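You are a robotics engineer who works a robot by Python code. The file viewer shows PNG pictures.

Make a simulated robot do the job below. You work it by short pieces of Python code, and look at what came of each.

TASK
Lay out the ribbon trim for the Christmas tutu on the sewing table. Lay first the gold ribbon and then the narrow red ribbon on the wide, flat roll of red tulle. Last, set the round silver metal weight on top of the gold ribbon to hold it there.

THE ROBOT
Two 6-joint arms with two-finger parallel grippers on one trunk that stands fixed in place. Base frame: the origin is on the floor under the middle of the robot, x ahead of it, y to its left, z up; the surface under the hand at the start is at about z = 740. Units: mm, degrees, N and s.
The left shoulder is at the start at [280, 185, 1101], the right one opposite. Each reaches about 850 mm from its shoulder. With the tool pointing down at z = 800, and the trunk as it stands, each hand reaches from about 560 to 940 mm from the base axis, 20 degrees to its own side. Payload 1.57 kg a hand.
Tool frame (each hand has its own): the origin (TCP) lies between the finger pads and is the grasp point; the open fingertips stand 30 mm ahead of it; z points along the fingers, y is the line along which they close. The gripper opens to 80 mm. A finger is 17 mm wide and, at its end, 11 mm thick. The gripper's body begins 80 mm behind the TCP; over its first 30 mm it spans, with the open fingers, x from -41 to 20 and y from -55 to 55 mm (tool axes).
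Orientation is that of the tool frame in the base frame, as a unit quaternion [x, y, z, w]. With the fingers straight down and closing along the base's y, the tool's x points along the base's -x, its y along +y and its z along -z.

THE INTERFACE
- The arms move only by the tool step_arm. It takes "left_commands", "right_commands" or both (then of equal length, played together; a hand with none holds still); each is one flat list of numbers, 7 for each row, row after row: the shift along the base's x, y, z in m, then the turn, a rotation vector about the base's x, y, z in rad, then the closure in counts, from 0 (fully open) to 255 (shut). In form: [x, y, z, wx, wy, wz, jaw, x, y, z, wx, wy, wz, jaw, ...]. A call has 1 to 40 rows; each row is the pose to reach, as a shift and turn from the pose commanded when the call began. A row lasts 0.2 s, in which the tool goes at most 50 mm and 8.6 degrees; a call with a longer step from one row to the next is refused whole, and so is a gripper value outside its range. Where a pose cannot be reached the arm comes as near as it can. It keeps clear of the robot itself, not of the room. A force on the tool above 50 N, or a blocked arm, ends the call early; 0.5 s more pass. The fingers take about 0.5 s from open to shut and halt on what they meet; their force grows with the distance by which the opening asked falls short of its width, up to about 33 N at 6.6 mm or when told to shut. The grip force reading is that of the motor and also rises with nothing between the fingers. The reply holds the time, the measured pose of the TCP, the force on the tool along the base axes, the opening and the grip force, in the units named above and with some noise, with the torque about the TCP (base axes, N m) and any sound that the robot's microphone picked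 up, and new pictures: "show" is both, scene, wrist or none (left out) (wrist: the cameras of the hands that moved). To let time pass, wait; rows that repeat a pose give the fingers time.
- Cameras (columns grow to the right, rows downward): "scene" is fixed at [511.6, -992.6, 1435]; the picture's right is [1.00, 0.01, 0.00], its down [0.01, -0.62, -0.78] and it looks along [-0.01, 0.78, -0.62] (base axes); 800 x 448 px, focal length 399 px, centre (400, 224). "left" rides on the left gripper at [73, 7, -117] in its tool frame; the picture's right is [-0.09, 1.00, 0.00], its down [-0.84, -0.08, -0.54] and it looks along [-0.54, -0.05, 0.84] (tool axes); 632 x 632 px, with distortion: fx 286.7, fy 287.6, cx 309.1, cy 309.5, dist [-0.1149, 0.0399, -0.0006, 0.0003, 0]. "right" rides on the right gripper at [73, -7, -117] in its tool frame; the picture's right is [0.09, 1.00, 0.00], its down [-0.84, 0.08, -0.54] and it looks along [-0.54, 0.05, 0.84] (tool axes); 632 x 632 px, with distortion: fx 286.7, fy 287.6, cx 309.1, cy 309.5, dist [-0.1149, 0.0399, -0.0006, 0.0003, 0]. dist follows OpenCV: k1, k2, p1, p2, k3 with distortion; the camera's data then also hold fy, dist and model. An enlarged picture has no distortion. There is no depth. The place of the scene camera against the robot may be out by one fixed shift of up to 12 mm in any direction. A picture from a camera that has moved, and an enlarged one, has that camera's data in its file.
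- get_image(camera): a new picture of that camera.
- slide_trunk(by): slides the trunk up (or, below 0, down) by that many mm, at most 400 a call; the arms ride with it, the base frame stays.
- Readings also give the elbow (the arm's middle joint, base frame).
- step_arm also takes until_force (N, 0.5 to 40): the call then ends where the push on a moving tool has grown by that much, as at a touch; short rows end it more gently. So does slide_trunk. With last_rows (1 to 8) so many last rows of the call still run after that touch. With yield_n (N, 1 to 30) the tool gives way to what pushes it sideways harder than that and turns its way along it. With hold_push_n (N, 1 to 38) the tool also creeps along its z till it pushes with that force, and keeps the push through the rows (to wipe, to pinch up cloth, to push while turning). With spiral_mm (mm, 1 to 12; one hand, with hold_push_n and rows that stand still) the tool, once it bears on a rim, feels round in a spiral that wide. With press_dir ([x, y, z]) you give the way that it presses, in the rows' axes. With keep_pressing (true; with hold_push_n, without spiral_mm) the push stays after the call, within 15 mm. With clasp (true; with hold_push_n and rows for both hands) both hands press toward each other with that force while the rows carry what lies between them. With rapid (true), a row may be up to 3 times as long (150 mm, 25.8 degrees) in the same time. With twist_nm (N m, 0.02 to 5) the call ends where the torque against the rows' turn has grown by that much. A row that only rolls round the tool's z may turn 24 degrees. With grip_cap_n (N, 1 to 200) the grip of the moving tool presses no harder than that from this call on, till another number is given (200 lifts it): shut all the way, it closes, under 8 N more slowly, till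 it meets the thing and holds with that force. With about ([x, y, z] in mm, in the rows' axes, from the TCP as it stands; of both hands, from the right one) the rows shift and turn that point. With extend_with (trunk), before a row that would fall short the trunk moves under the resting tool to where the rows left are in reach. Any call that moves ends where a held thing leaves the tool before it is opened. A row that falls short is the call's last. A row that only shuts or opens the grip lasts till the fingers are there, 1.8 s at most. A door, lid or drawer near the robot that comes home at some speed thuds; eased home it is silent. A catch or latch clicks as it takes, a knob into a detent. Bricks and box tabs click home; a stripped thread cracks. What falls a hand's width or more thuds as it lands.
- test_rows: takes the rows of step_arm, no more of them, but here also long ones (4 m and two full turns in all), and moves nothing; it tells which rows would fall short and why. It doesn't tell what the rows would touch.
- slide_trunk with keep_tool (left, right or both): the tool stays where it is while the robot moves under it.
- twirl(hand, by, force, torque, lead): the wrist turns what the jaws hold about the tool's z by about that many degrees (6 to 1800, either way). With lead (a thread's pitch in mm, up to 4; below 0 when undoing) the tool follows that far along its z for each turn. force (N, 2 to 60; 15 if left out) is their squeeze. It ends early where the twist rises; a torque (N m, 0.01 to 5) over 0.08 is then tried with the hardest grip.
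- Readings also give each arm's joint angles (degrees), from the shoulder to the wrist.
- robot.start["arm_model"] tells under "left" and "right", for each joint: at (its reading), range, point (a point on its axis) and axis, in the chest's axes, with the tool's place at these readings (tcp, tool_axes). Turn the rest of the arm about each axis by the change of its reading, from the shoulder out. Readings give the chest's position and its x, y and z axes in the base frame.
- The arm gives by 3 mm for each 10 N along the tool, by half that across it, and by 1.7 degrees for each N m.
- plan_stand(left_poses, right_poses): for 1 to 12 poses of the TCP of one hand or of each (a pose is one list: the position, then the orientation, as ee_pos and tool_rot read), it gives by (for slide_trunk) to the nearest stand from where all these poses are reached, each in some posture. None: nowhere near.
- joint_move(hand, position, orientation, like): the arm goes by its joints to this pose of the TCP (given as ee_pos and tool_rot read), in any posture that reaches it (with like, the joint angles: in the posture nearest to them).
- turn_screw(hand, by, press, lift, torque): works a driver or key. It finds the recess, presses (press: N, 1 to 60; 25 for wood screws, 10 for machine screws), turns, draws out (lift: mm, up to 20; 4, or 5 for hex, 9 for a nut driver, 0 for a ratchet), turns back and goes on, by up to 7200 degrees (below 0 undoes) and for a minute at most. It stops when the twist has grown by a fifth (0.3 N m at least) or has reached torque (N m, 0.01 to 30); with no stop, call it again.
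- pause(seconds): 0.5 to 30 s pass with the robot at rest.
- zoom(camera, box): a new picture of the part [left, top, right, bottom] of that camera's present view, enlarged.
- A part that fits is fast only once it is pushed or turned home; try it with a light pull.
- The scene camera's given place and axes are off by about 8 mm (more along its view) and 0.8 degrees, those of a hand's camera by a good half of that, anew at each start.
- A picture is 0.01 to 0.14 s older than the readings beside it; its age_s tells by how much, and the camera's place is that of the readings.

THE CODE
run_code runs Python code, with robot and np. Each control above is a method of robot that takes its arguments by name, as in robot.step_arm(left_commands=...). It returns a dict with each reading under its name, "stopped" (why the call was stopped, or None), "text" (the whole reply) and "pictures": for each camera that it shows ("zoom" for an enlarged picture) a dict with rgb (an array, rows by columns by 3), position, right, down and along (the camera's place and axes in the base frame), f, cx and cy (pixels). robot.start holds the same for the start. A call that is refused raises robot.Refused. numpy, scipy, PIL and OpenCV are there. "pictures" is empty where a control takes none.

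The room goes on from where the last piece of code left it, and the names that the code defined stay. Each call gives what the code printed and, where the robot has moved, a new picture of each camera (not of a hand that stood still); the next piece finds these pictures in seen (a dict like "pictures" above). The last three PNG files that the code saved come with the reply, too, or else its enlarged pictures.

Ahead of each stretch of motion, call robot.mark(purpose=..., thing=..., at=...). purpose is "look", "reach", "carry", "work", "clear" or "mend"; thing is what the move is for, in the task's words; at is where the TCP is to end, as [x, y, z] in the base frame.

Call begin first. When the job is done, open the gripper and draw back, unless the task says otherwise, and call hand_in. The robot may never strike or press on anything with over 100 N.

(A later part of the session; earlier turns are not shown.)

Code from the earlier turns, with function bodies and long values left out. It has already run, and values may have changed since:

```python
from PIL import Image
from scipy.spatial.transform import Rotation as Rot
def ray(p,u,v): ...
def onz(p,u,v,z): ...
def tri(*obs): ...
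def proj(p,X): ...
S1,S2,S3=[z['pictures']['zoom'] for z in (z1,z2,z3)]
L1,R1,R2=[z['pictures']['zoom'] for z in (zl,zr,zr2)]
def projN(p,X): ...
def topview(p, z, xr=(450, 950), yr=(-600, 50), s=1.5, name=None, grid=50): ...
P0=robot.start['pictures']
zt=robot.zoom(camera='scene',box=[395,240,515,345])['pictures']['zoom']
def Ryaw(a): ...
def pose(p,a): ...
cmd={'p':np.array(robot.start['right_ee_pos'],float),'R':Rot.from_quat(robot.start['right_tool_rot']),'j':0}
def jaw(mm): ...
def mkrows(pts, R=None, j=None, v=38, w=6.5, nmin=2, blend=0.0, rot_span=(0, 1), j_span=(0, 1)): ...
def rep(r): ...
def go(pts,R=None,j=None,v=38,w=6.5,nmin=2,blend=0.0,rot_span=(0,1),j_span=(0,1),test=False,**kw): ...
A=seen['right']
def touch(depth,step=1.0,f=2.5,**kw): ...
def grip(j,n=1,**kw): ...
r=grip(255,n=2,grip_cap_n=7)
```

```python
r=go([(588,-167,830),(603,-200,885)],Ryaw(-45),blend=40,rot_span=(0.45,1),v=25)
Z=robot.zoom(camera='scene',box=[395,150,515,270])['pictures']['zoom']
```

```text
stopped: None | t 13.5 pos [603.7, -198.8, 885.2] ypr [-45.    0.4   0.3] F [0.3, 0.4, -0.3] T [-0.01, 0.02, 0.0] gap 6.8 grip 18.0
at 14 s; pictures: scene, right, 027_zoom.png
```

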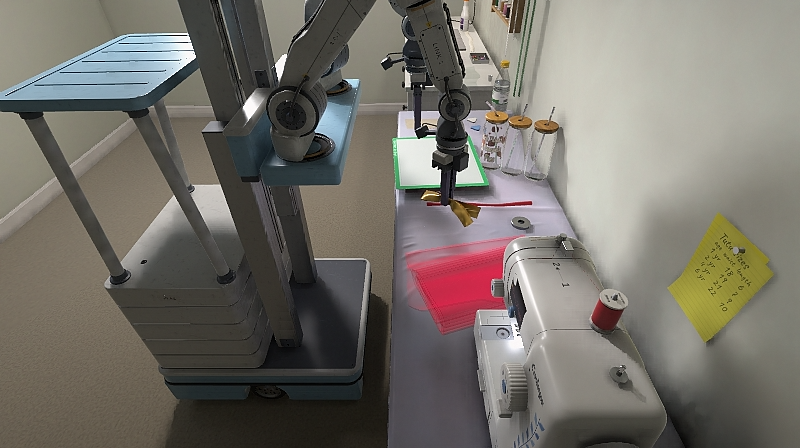

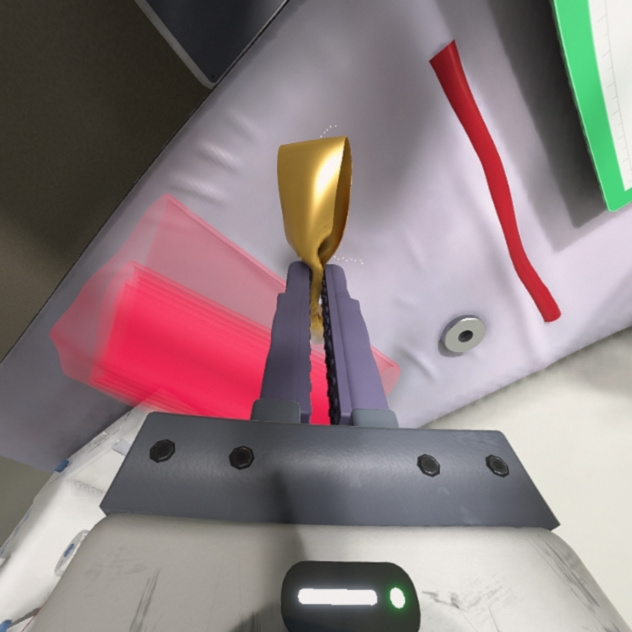

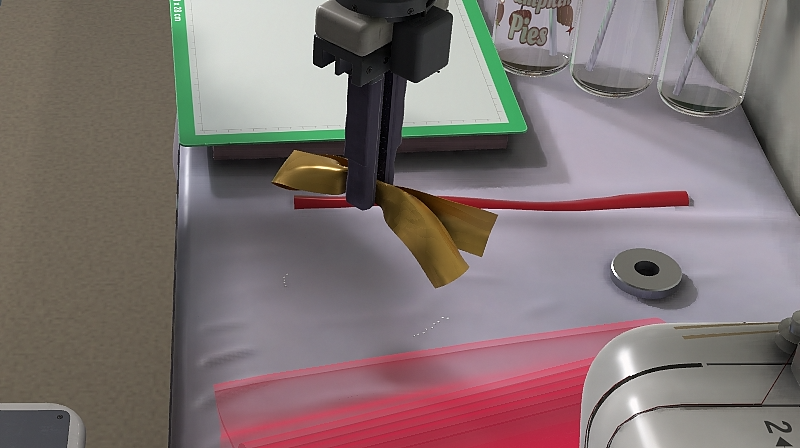

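```python
C=seen['right']
T=robot.zoom(camera='right',box=[30,180,270,420])['pictures']['zoom']
Image.fromarray(T['rgb']).save('t.png')
Image.fromarray(R1['rgb'][50:260,30:530]).resize((1500,630),Image.LANCZOS).save('r1.png')
```

```text
at 14 s; pictures: t.png, r1.png
```

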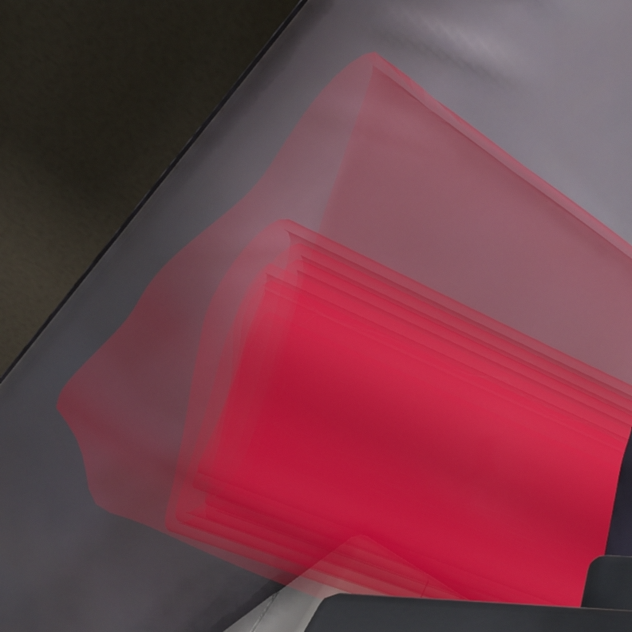

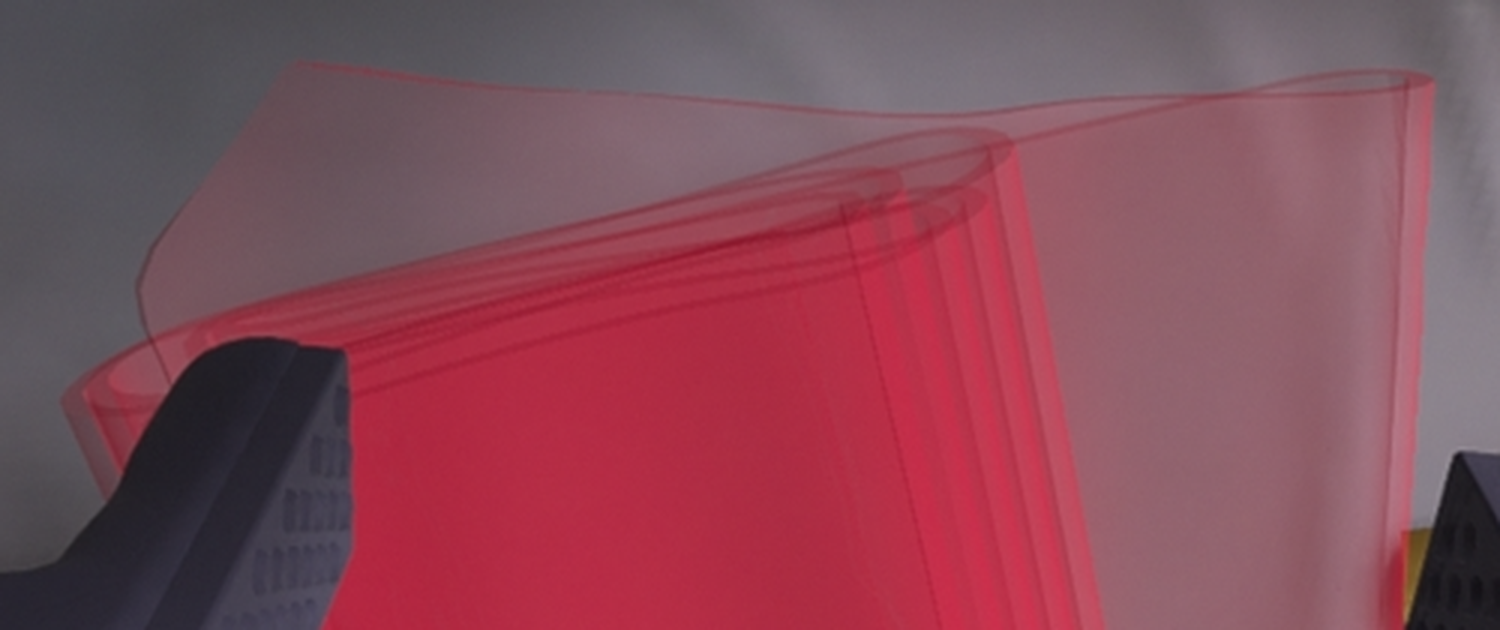

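```python
f=lambda u,v:(R1,30+u/3,50+v/3)
print('flap bottom corner',tri(f(295,62),(T,57,404)))
print('flap fold',tri(f(1410,80),(T,373,66)))
print('roll +y',tri(f(990,150),(T,288,231)))
print('roll inner',tri(f(842,203),(T,266,275)))
print('roll -y',tri(f(63,400),(T,165,527)))
r=go([(692,-397,862)],Ryaw(18))
Z=robot.zoom(camera='scene',box=[400,200,560,350])['pictures']['zoom']
```

```text
flap bottom corner (array([ 507.1, -458.9,  792.2]), [0.0, 0.0])
flap fold (array([ 505.2, -275.9,  753.7]), [1.3, 1.3])
roll +y (array([ 521.1, -347.4,  762.1]), [0.9, 0.9])
roll inner (array([ 528.7, -370.8,  764.6]), [2.3, 2.3])
roll -y (array([ 568.7, -501.7,  788. ]), [0.8, 0.8])
stopped: None | t 17.1 pos [692.3, -398.4, 859.4] ypr [17.9 -0.1  0. ] F [0.8, -0.5, -0.9] T [0.01, 0.0, 0.01] gap 2.1 grip 7.2
at 17 s; pictures: scene, right, 031_zoom.png
```

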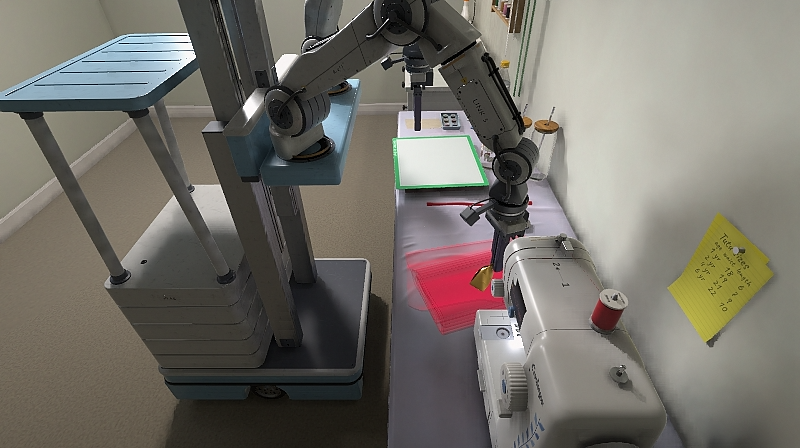

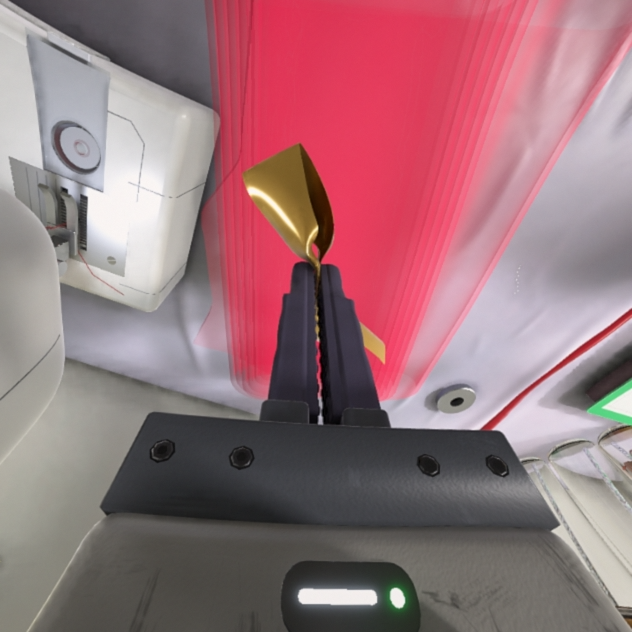

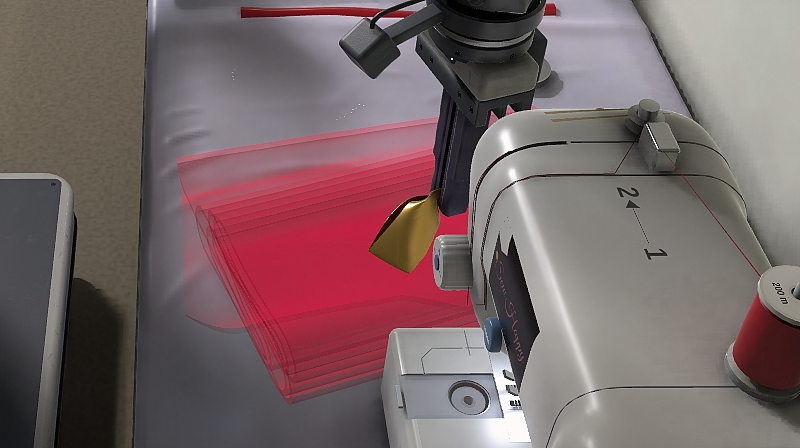

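```python
D=seen['right']
# correct the scene camera's place from points known by the hand cameras
pts=[((536.9,-109.9,748.9),(S2,240,160)),((564.9,-92.9,748.1),(S2,298,138)),((564.9,-55.7,744.5),(S2,291,96)),((565.8,-36.2,744.1),(S2,291,75)),((817.1,-141,748.6),(S3,409,285)),((871.7,-37.3,743.8),(S3,507,102))]
from scipy.optimize import least_squares
def corr(p,x):
    q=dict(p);Rr=Rot.from_rotvec(x[3:]/1000)
    q['position']=p['position']+x[:3]
    for k in ('right','down','along'): q[k]=Rr.apply(p[k])
    return q
def res(x):
    e=[]
    for X,(p,u,v) in pts:
        o,d=ray(corr(p,x),u,v);w=np.array(X)-o;e+=list(w-d*(w@d))
    return np.r_[np.array(e)/2,x[:3]/10,x[3:]/12]
sx=least_squares(res,np.zeros(6));print(sx.x.round(1),np.abs(sx.fun).max())
SC=lambda p:corr(p,sx.x)
print('fold corner1',tri((D,243,174),(SC(Z),408,274)))
print('fold corner2',tri((D,300,143),(SC(Z),369,251)))
H=robot.zoom(camera='right',box=[180,110,460,410])['pictures']['zoom']
Image.fromarray(H['rgb']).save('h.png')
topview(D,775,xr=(480,900),yr=(-560,-200),s=2,name='td.png');
topview(C,775,xr=(480,900),yr=(-560,-200),s=2,name='tc.png');
```

```text
[-4.  -0.1 -3.9 -3.4 19.9 -5.2] 1.6543874333221338
fold corner1 (array([ 657.3, -450.7,  818.9]), [0.2, 0.2])
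fold corner2 (array([ 633.2, -429.2,  818.6]), [0.8, 0.8])
at 17 s; pictures: h.png, td.png, tc.png
```

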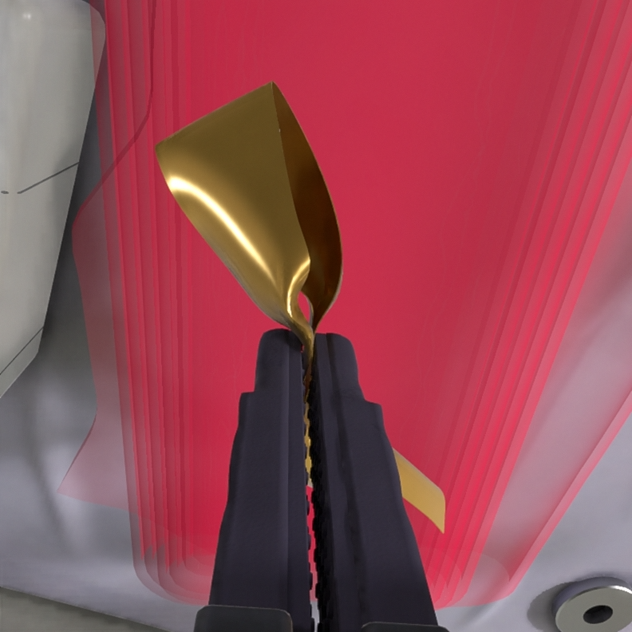

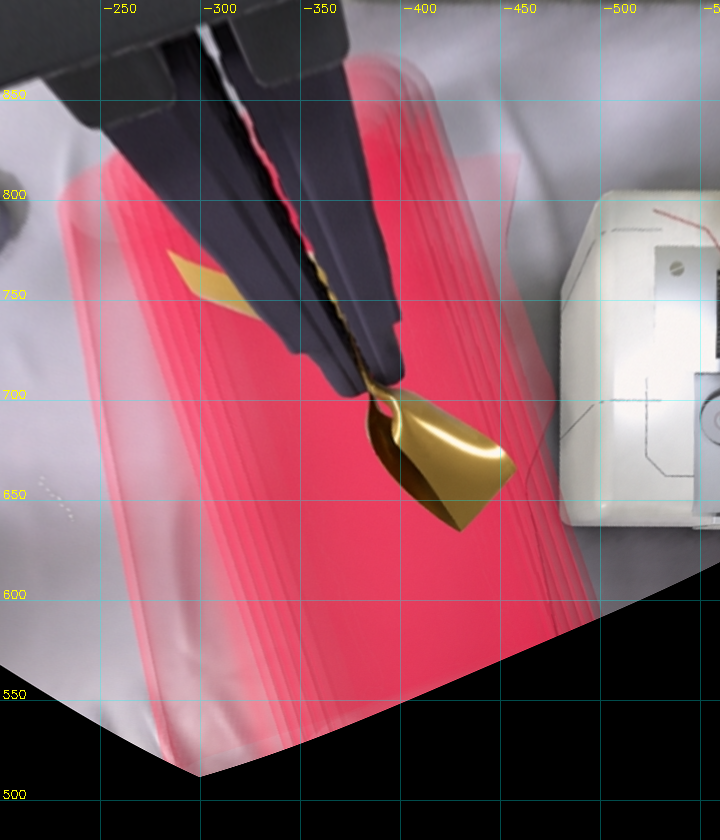

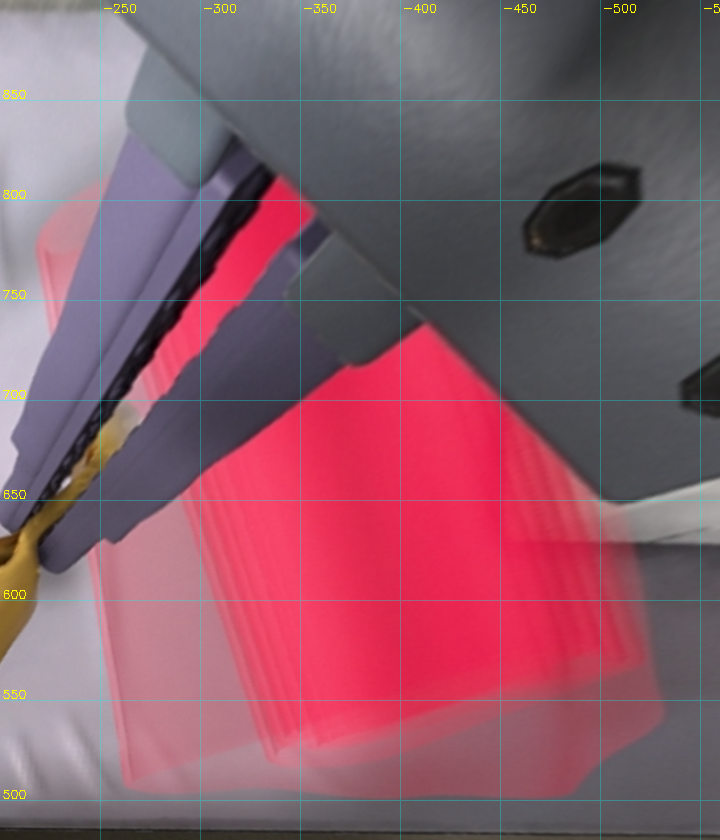

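```python
r=go([(692,-396,824)],Ryaw(-4),v=15)
E=robot.get_image(camera='right')['pictures']['right']
topview(E,785,xr=(520,860),yr=(-540,-240),s=2.5,name='te.png');
```

```text
stopped: None | t 18.8 pos [693.2, -395.6, 824.0] ypr [-4.   0.3  0.1] F [-0.1, -0.2, 0.7] T [0.0, -0.01, 0.0] gap 2.0 grip 7.9
at 19 s; pictures: scene, right, te.png
```

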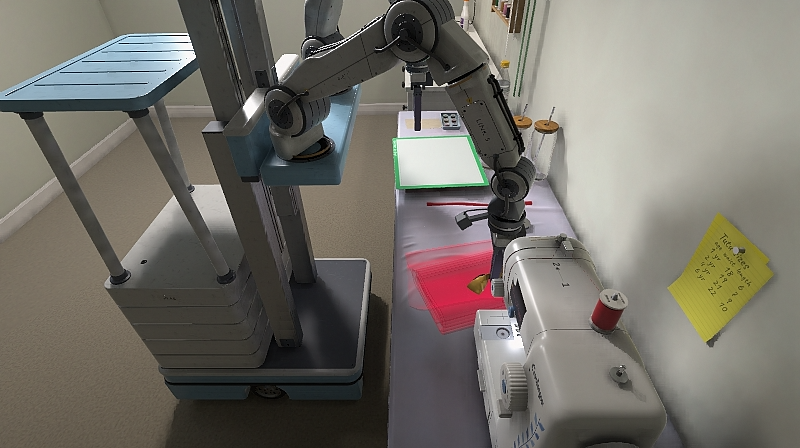

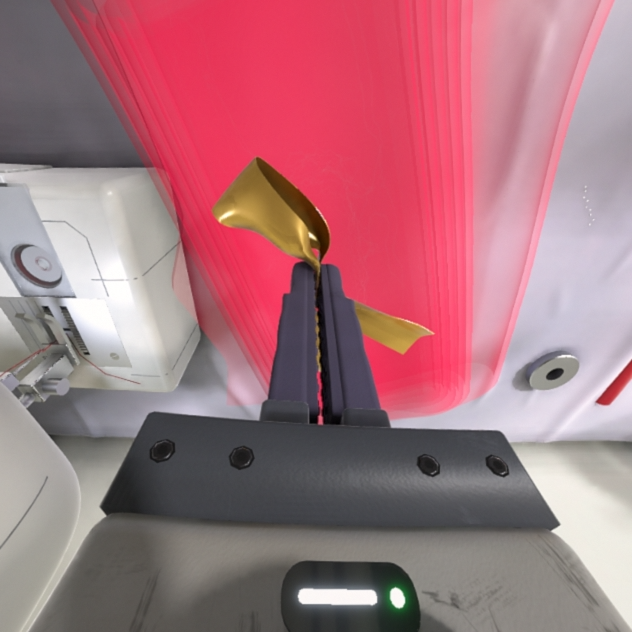

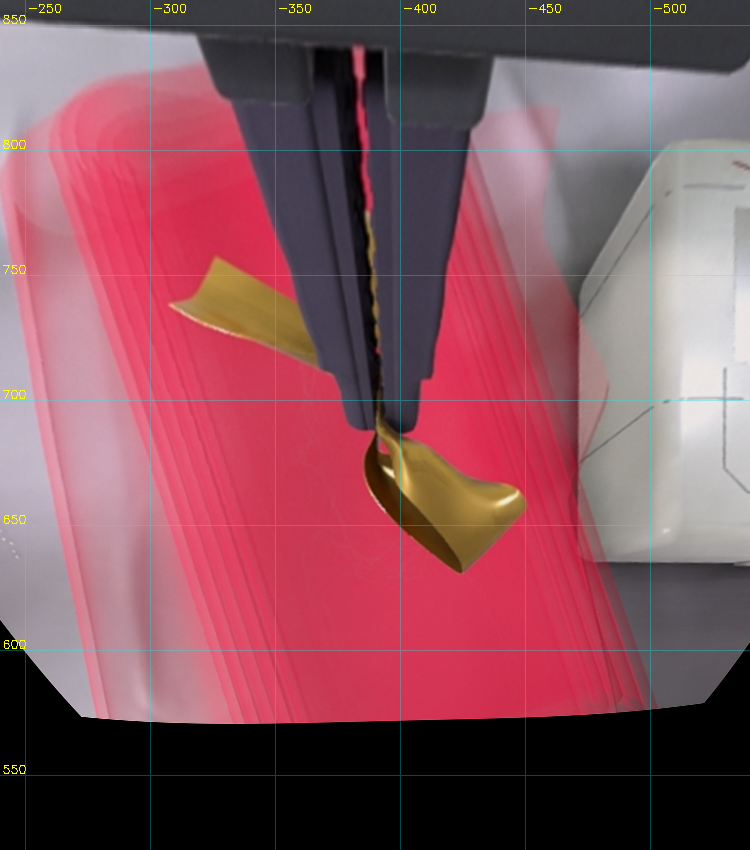

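```python
Z=robot.zoom(camera='scene',box=[445,255,525,315])['pictures']['zoom']
H=robot.zoom(camera='right',box=[190,130,450,390])['pictures']['zoom']
```

```text
at 19 s; pictures: 037_zoom.png, 038_zoom.png
```

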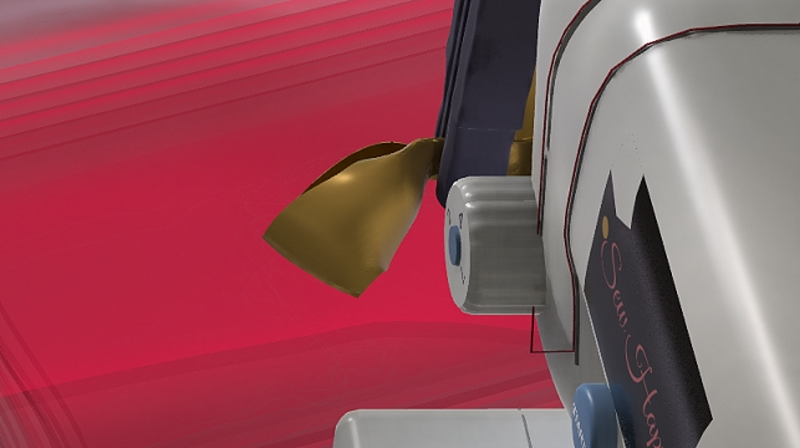

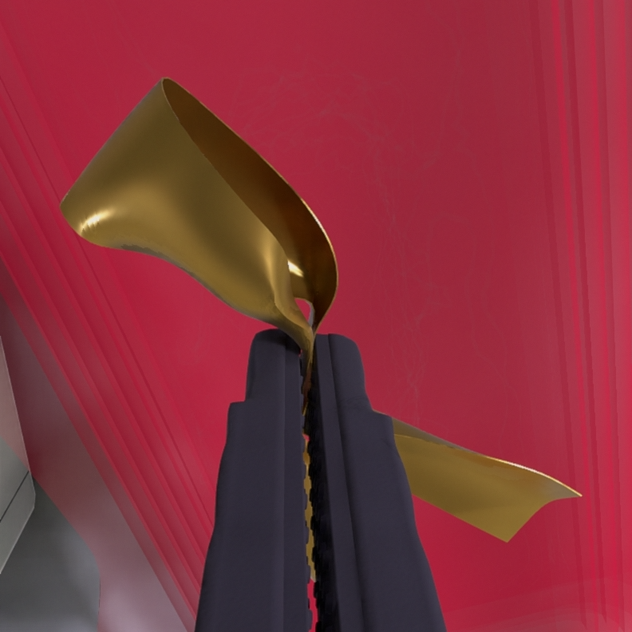

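```python
print('fold corner1',tri((H,61,207),(SC(Z),358,297)))
print('fold corner2',tri((H,164,78),(SC(Z),262,236)))
for z in (770,780,790,800): print(z,onz(H,581,495,z).round(0),onz(H,507,542,z).round(0),onz(H,313,580,z).round(0))
# tulle side silhouettes / layer lines
def plane(p,a,b):
    o,d1=ray(p,*a);_,d2=ray(p,*b);n=np.cross(d1,d2);return o,n/np.linalg.norm(n)
print('top layer near edge',[onz(R1,30+u/3,50+v/3,z).round(0) for u,v in [(360,395),(600,315),(850,268)] for z in (775,785)])
```

```text
fold corner1 (array([ 653.6, -444.4,  802.7]), [0.1, 0.1])
fold corner2 (array([ 629.9, -421.5,  802.3]), [0.1, 0.1])
770 [ 750. -299.  770.] [ 771. -319.  770.] [ 790. -385.  770.]
780 [ 742. -304.  780.] [ 762. -324.  780.] [ 780. -386.  780.]
790 [ 735. -310.  790.] [ 753. -328.  790.] [ 771. -387.  790.]
800 [ 727. -316.  800.] [ 745. -333.  800.] [ 761. -388.  800.]
top layer near edge [array([ 570., -454.,  775.]), array([ 565., -452.,  785.]), array([ 551., -412.,  775.]), array([ 547., -411.,  785.]), array([ 539., -370.,  775.]), array([ 535., -370.,  785.])]
at 19 s; pictures: none, as the robot has not moved
```

```python
p=np.array(r['right_ee_pos']);Rr=Rot.from_quat(r['right_tool_rot'])
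for t in [(8.5,-12,30),(8.5,-1,30),(-8.5,-12,30),(8.5,12,30),(8.5,1,30)]:
    X=p+Rr.apply(t);print(t,X.round(0),proj(SC(Z),X).round(0),proj(Z,X).round(0),proj(H,X).round(0))
# side silhouettes of the roll: planes from several views, drawn in the roll's cross-section
Cc=np.array([692,-379,0.]);U=np.array([np.cos(np.radians(17.8)),np.sin(np.radians(17.8)),0]);V=np.array([-U[1],U[0],0])
def endplane(p,u,v,u0):
    o,d=ray(p,u,v);t=(u0-(o-Cc)@U)/(d@U);X=o+t*d;return round((X-Cc)@V),round(X[2])
print('far end outline from R1',[endplane(R1,u,v,150) for u,v in [(215,545),(245,559),(300,547),(340,539),(400,535),(435,517),(440,495)]])
print('far end outline from E',[endplane(E,u,v,150) for u,v in [(395,418),(430,415),(460,405),(470,390)]])
print('far end outline from L1',[endplane(L1,u,v,150) for u,v in [(145,568),(175,562),(215,541),(260,530),(295,503)]])
S=robot.zoom(camera='scene',box=[395,240,515,345])['pictures']['zoom']
d=np.abs(S['rgb'].astype(int)-zt['rgb'].astype(int)).sum(2)
Image.fromarray(np.clip(d*3,0,255).astype(np.uint8)).save('diff.png');Image.fromarray(S['rgb']).save('s.png')
```

```text
(8.5, -12, 30) [ 684. -407.  794.] [441. 216.] [391. 246.] [247. 330.]
(8.5, -1, 30) [ 684. -396.  794.] [438. 188.] [388. 218.] [292. 334.]
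(-8.5, -12, 30) [ 701. -408.  794.] [502. 219.] [451. 250.] [243. 391.]
(8.5, 12, 30) [ 685. -383.  794.] [433. 155.] [385. 185.] [345. 339.]
(8.5, 1, 30) [ 685. -394.  794.] [437. 183.] [388. 213.] [300. 335.]
far end outline from R1 [(-85, 775), (-61, 792), (-20, 788), (10, 787), (53, 791), (80, 780), (86, 760)]
far end outline from E [(16, 787), (45, 791), (73, 788), (87, 775)]
far end outline from L1 [(-79, 792), (-40, 797), (-4, 787), (49, 792), (71, 773)]
at 19 s; pictures: diff.png, s.png
```

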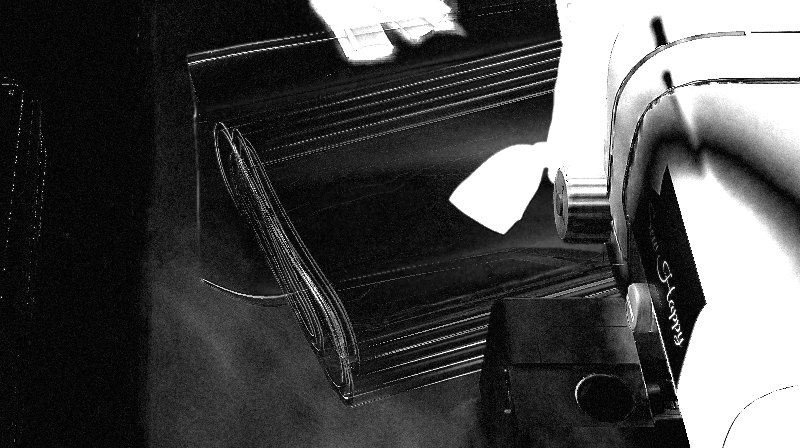

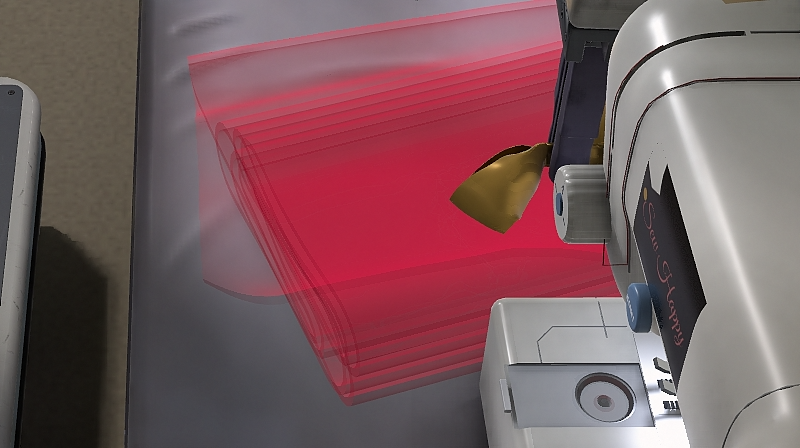

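```python
robot.mark(purpose='mend',thing='gold ribbon',at=[692,-398,880])
r=go([(692,-398,880)],v=15)
Z=robot.zoom(camera='scene',box=[445,225,545,305])['pictures']['zoom']
H=robot.zoom(camera='right',box=[190,130,450,390])['pictures']['zoom']
```

```text
stopped: None | t 20.4 pos [694.6, -398.5, 878.1] ypr [-4.   0.3  0.1] F [0.1, 0.3, 0.1] T [0.01, -0.01, 0.03] gap 2.1 grip 8.3
at 21 s; pictures: scene, right, 041_zoom.png, 042_zoom.png
```

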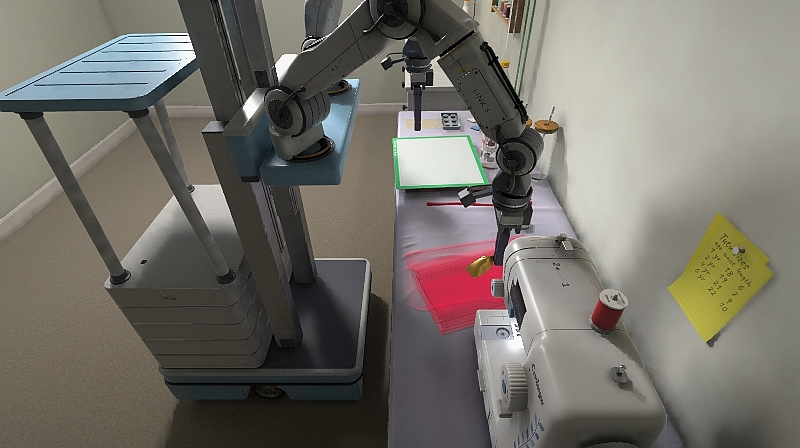

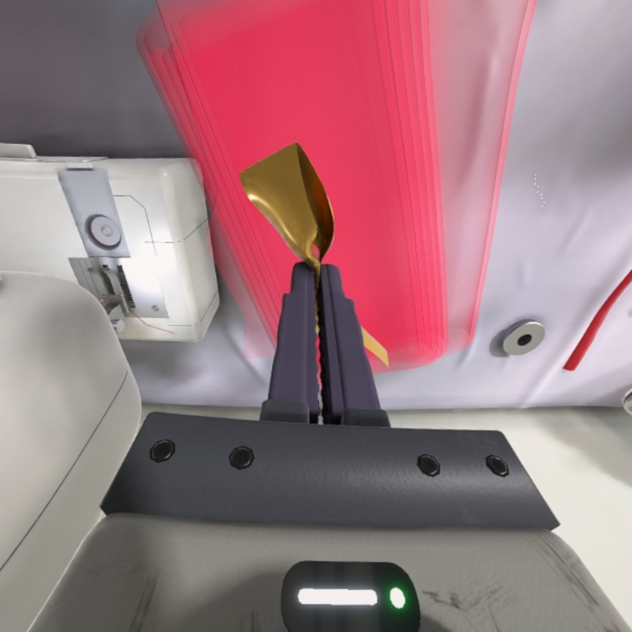

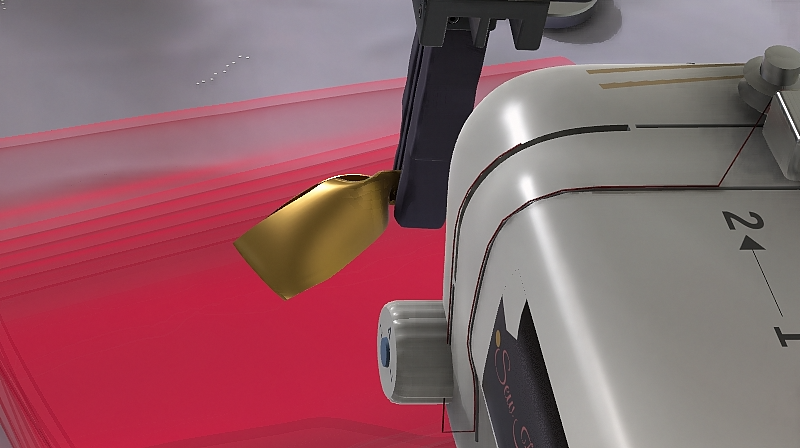

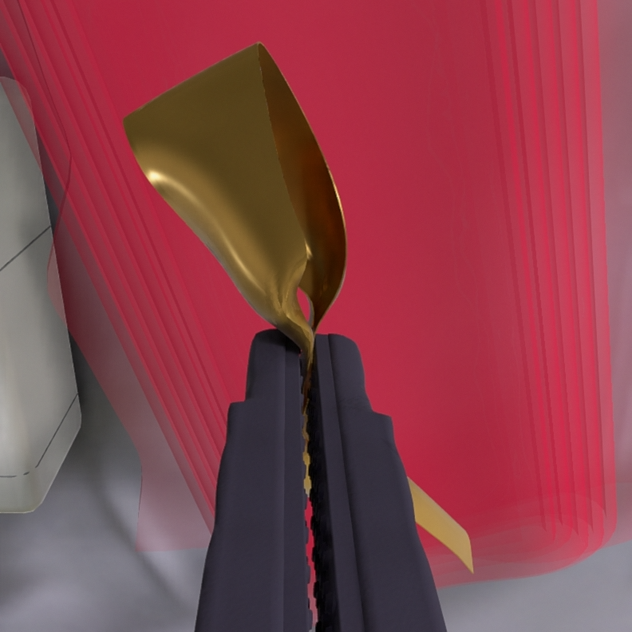

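```python
print('fold corner1',tri((H,123,119),(SC(Z),286,301)))
print('fold corner2',tri((H,260,42),(SC(Z),233,243)))
robot.mark(purpose='carry',thing='gold ribbon',at=[690,-401,825])
r=go([(690,-401,825)],v=12,until_force=4)
E=robot.get_image(camera='right')['pictures']['right']
topview(E,793,xr=(520,860),yr=(-540,-240),s=2.5,name='te.png');
```

```text
fold corner1 (array([ 640.7, -434.5,  839.7]), [0.9, 0.9])
fold corner2 (array([ 625.4, -405. ,  839.7]), [0.6, 0.6])
stopped: None | t 23.7 pos [690.6, -401.0, 823.9] ypr [-4.   0.3  0.1] F [-0.1, 0.6, -0.2] T [-0.01, 0.03, 0.04] gap 2.1 grip 7.5
at 24 s; pictures: scene, right, te.png
```

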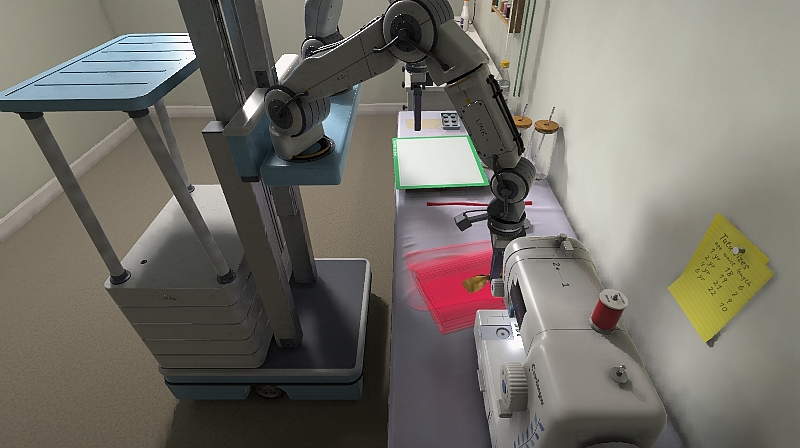

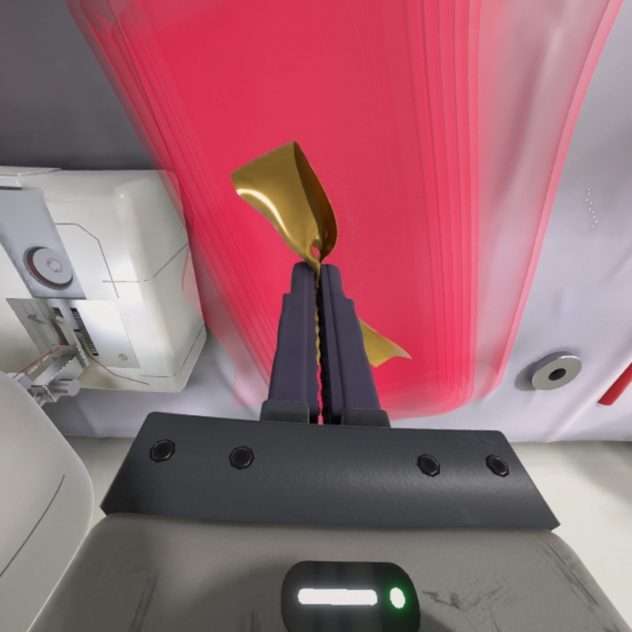

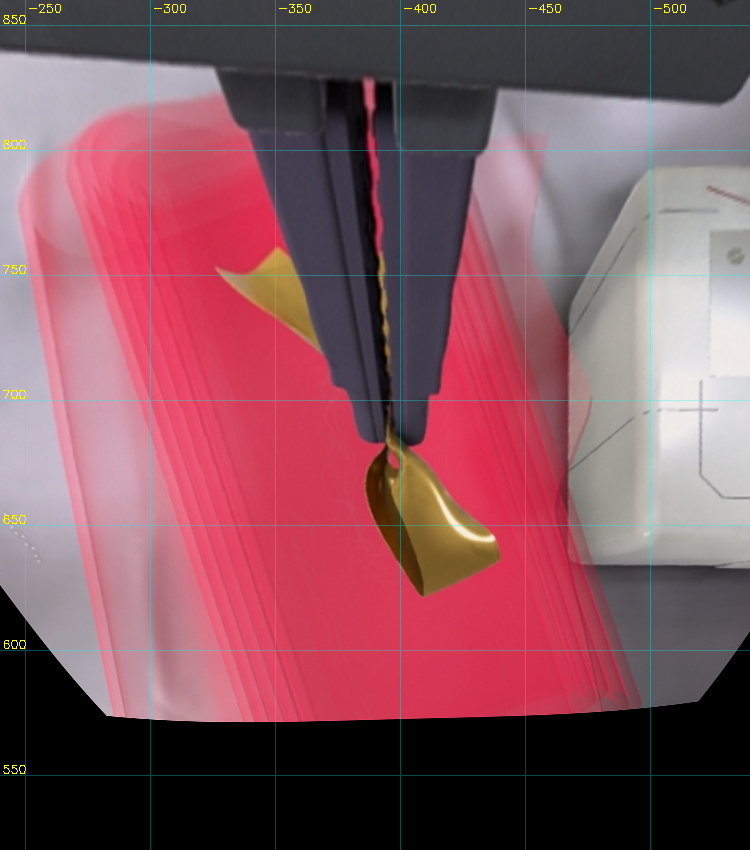

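```python
robot.mark(purpose='clear',thing='gold ribbon',at=[688,-395,885])
rows=[]
for j in (190,110,jaw(70)): rows+=[0,0,0,0,0,0,float(j)]
r=robot.step_arm(right_commands=rows,show='wrist');cmd['j']=jaw(70);rep(r)
F1=r['pictures']['right'];Image.fromarray(F1['rgb']).save('open.png')
r=go([(690,-401,860),(688,-392,890)],blend=20,v=22)
F2=robot.get_image(camera='right')['pictures']['right']
topview(F2,793,xr=(500,880),yr=(-540,-220),s=2.3,name='tf.png');
```

```text
stopped: None | t 29.7 pos [691.2, -401.4, 823.6] ypr [-4.   0.3  0.1] F [-1.2, 0.6, 0.3] T [0.0, -0.01, -0.02] gap 70.2 grip 0.0
stopped: None | t 31.3 pos [688.2, -392.2, 887.6] ypr [-3.9  0.2  0.1] F [0.2, 0.2, -0.6] T [0.01, 0.02, 0.02] gap 70.2 grip 0.2
at 31 s; pictures: scene, right, open.png, tf.png
```

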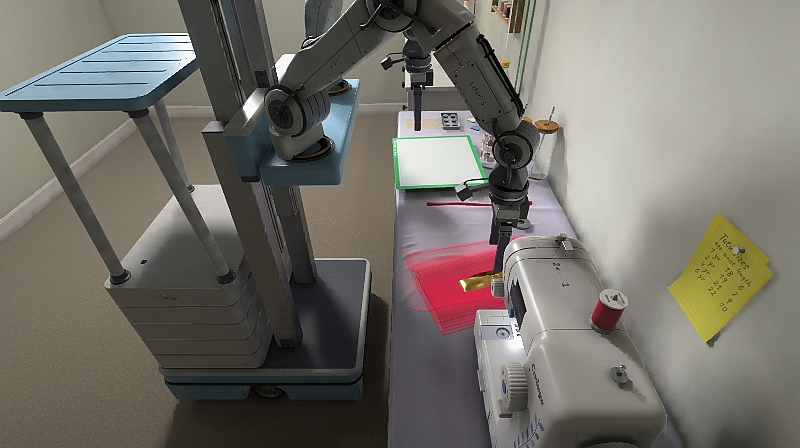

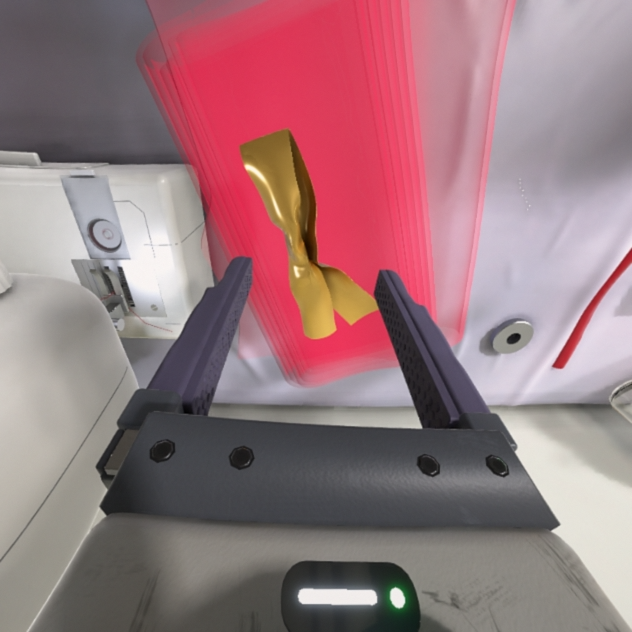

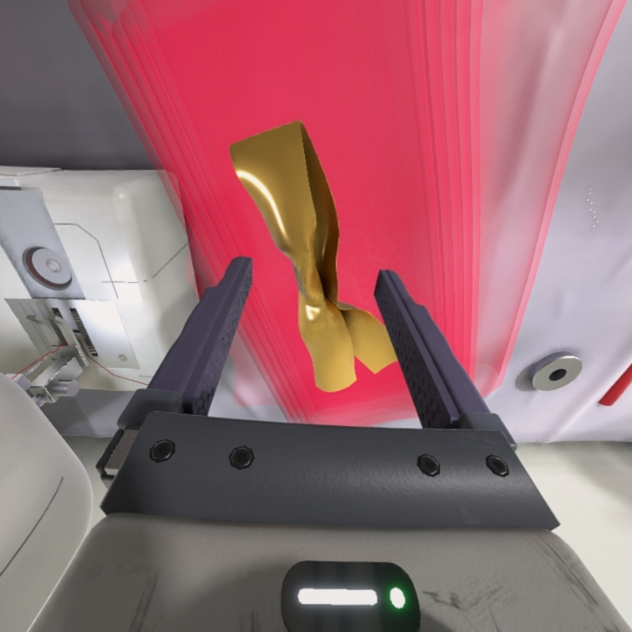

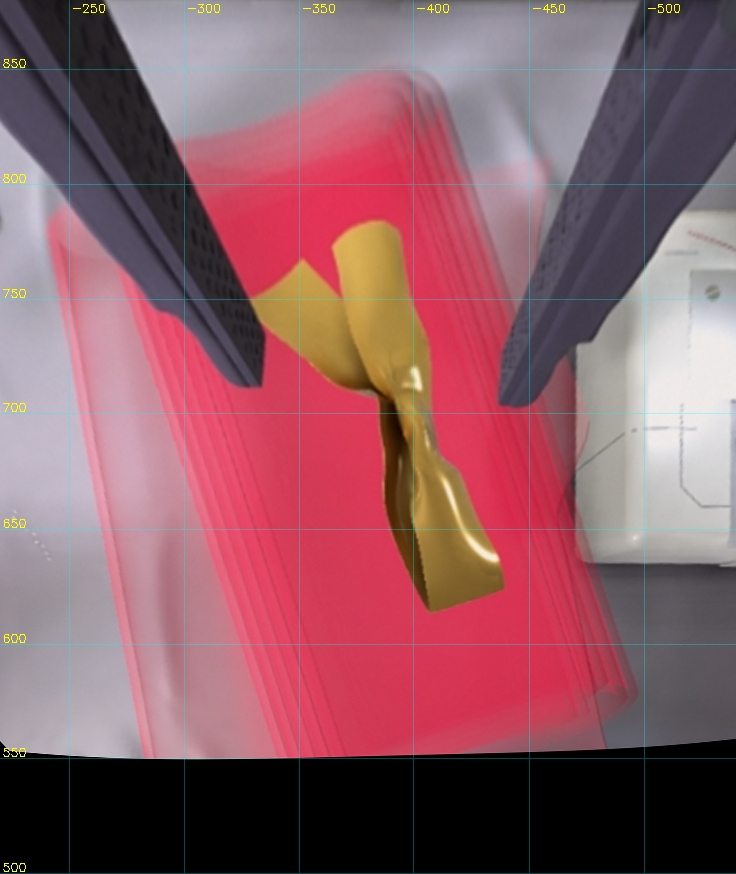

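```python
for uv in [(535,172),(511,168),(491,162)]: print('tumbler foot',onz(SC(P0['scene']),*uv,742).round(0))
print('lid1',tri((SC(P0['scene']),546,125),(P0['right'],540,492)))
print('lid2',tri((SC(P0['scene']),520,120),(P0['right'],586,480)))
topview(A,744,xr=(540,900),yr=(-180,20),s=2.5,grid=20,name='ta.png');
topview(C,744,xr=(540,900),yr=(-180,20),s=2.5,grid=20,name='tc.png');
```

```text
tumbler foot [924. 129. 742.]
tumbler foot [852. 156. 742.]
tumbler foot [793. 197. 742.]
lid1 (array([915.7,  99.1, 912.2]), [6.7, 6.7])
lid2 (array([846.9, 132.2, 918.1]), [3.0, 3.0])
at 31 s; pictures: ta.png, tc.png
```

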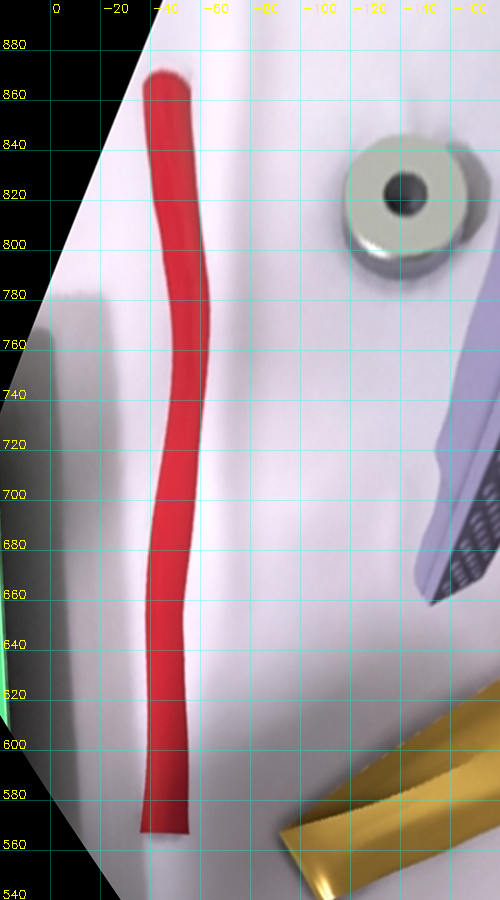

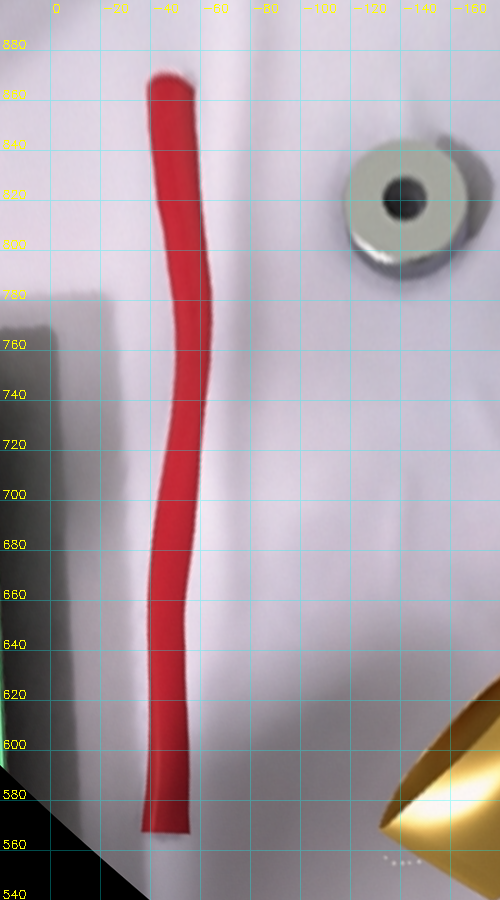

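```python
robot.mark(purpose='reach',thing='narrow red ribbon',at=[810,-53,771])
r=go([(810,-53,850),(810,-53,778)],Ryaw(6),j=jaw(42),blend=55,rot_span=(0,0.8),j_span=(0,0.7),grip_cap_n=15)
I=robot.get_image(camera='right')['pictures']['right']
```

```text
stopped: None | t 34.5 pos [811.8, -49.0, 777.8] ypr [5.7 0.2 0.1] F [0.7, 0.1, 0.2] T [-0.01, 0.0, 0.0] gap 43.2 grip 0.1
at 35 s; pictures: scene, right
```

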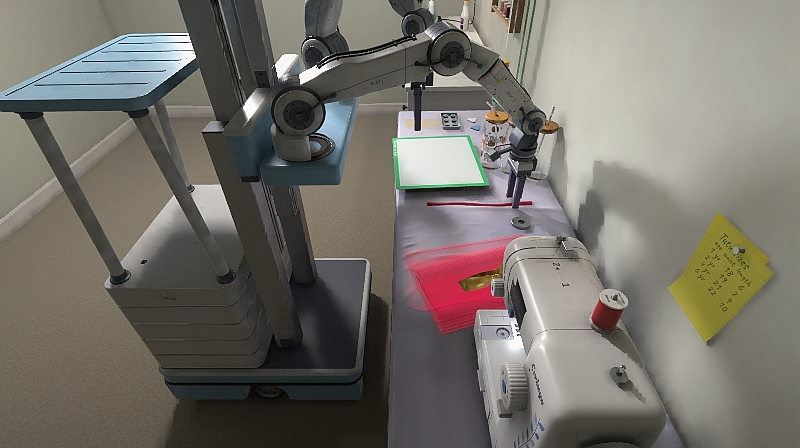

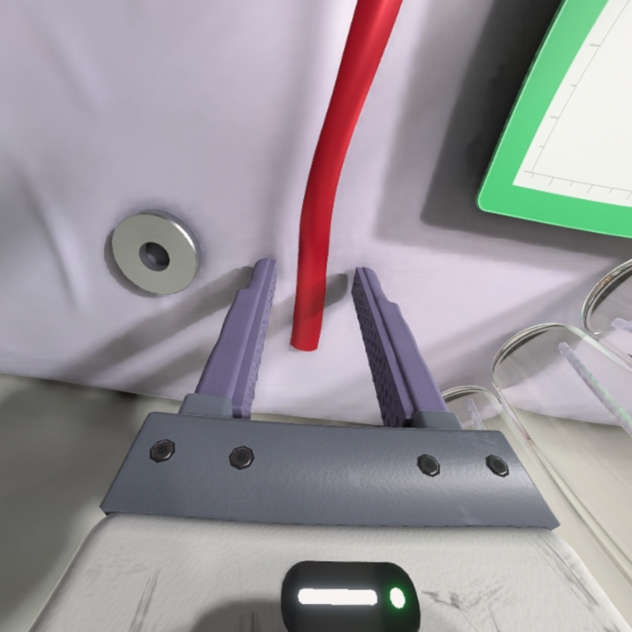

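```python
print('weight',tri((I,153.5,256),(A,507,346),(C,465,336)))
r=touch(11)
if abs(r['right_ee_pos'][2]-770.5)<2.5:
    r=grip(255,n=2)
H=robot.zoom(camera='right',box=[220,170,420,370])['pictures']['zoom']
```

```text
weight (array([ 815. , -140.7,  748.8]), [2.3, 1.3, 1.5])
stopped: stopped in row 10 (right hand): the force on the tool changed by as much as was asked; the commanded pose now lies on the row's line, as far along as the tool got | t 37.1 pos [810.0, -52.4, 770.5] ypr [5.7 0.2 0.1] F [0.0, 0.6, 1.9] T [-0.05, 0.01, 0.01] gap 43.2 grip 0.0
stopped: None | t 39.5 pos [810.2, -52.7, 770.4] ypr [ 6.   0.2 -0. ] F [-0.7, 0.3, 1.5] T [0.01, 0.02, 0.04] gap 1.4 grip 33.3
at 40 s; pictures: scene, right, 056_zoom.png
```

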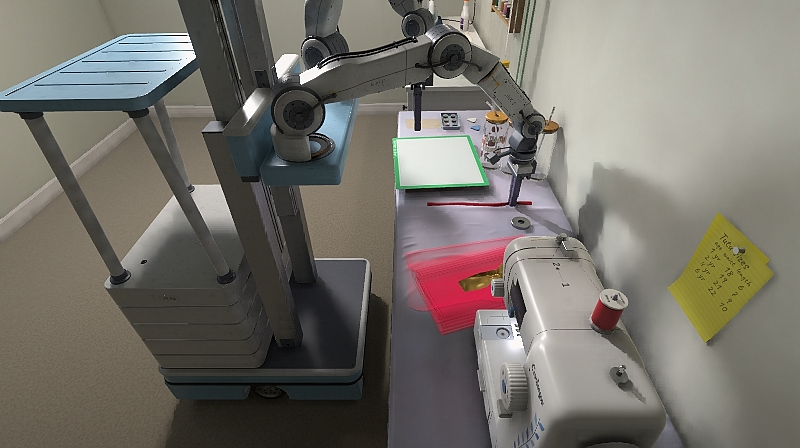

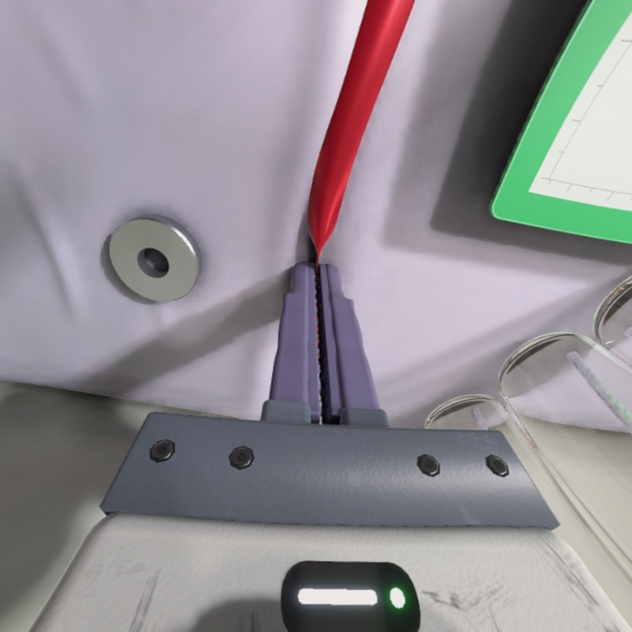

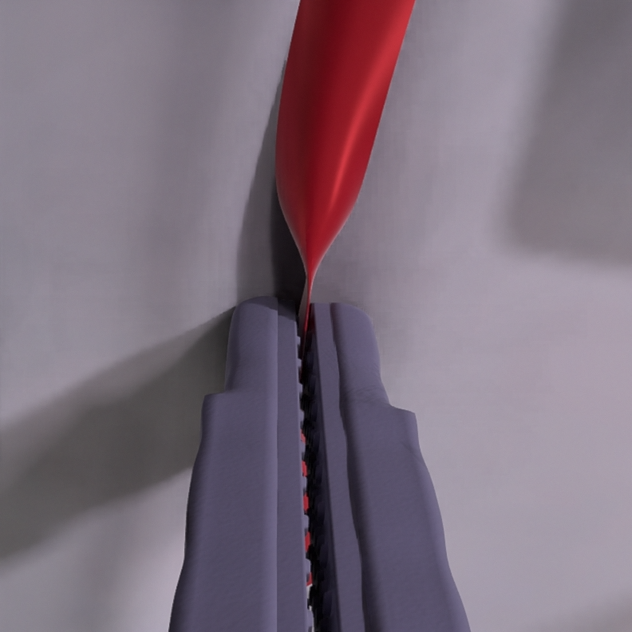

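```python
end=Cc+U*88+V*38
robot.mark(purpose='carry',thing='narrow red ribbon',at=[float(end[0]),float(end[1]),825])
r=go([(808,-53,850),(735,-95,1030)],Ryaw(10),blend=70,v=28)
Z=robot.zoom(camera='scene',box=[400,100,600,260])['pictures']['zoom']
```

```text
stopped: None | t 42.7 pos [733.9, -93.0, 1028.9] ypr [10.   0.2 -0.2] F [0.3, 0.7, -0.3] T [-0.01, 0.01, 0.01] gap 1.3 grip 16.5
at 44 s; pictures: scene, right, 059_zoom.png
```

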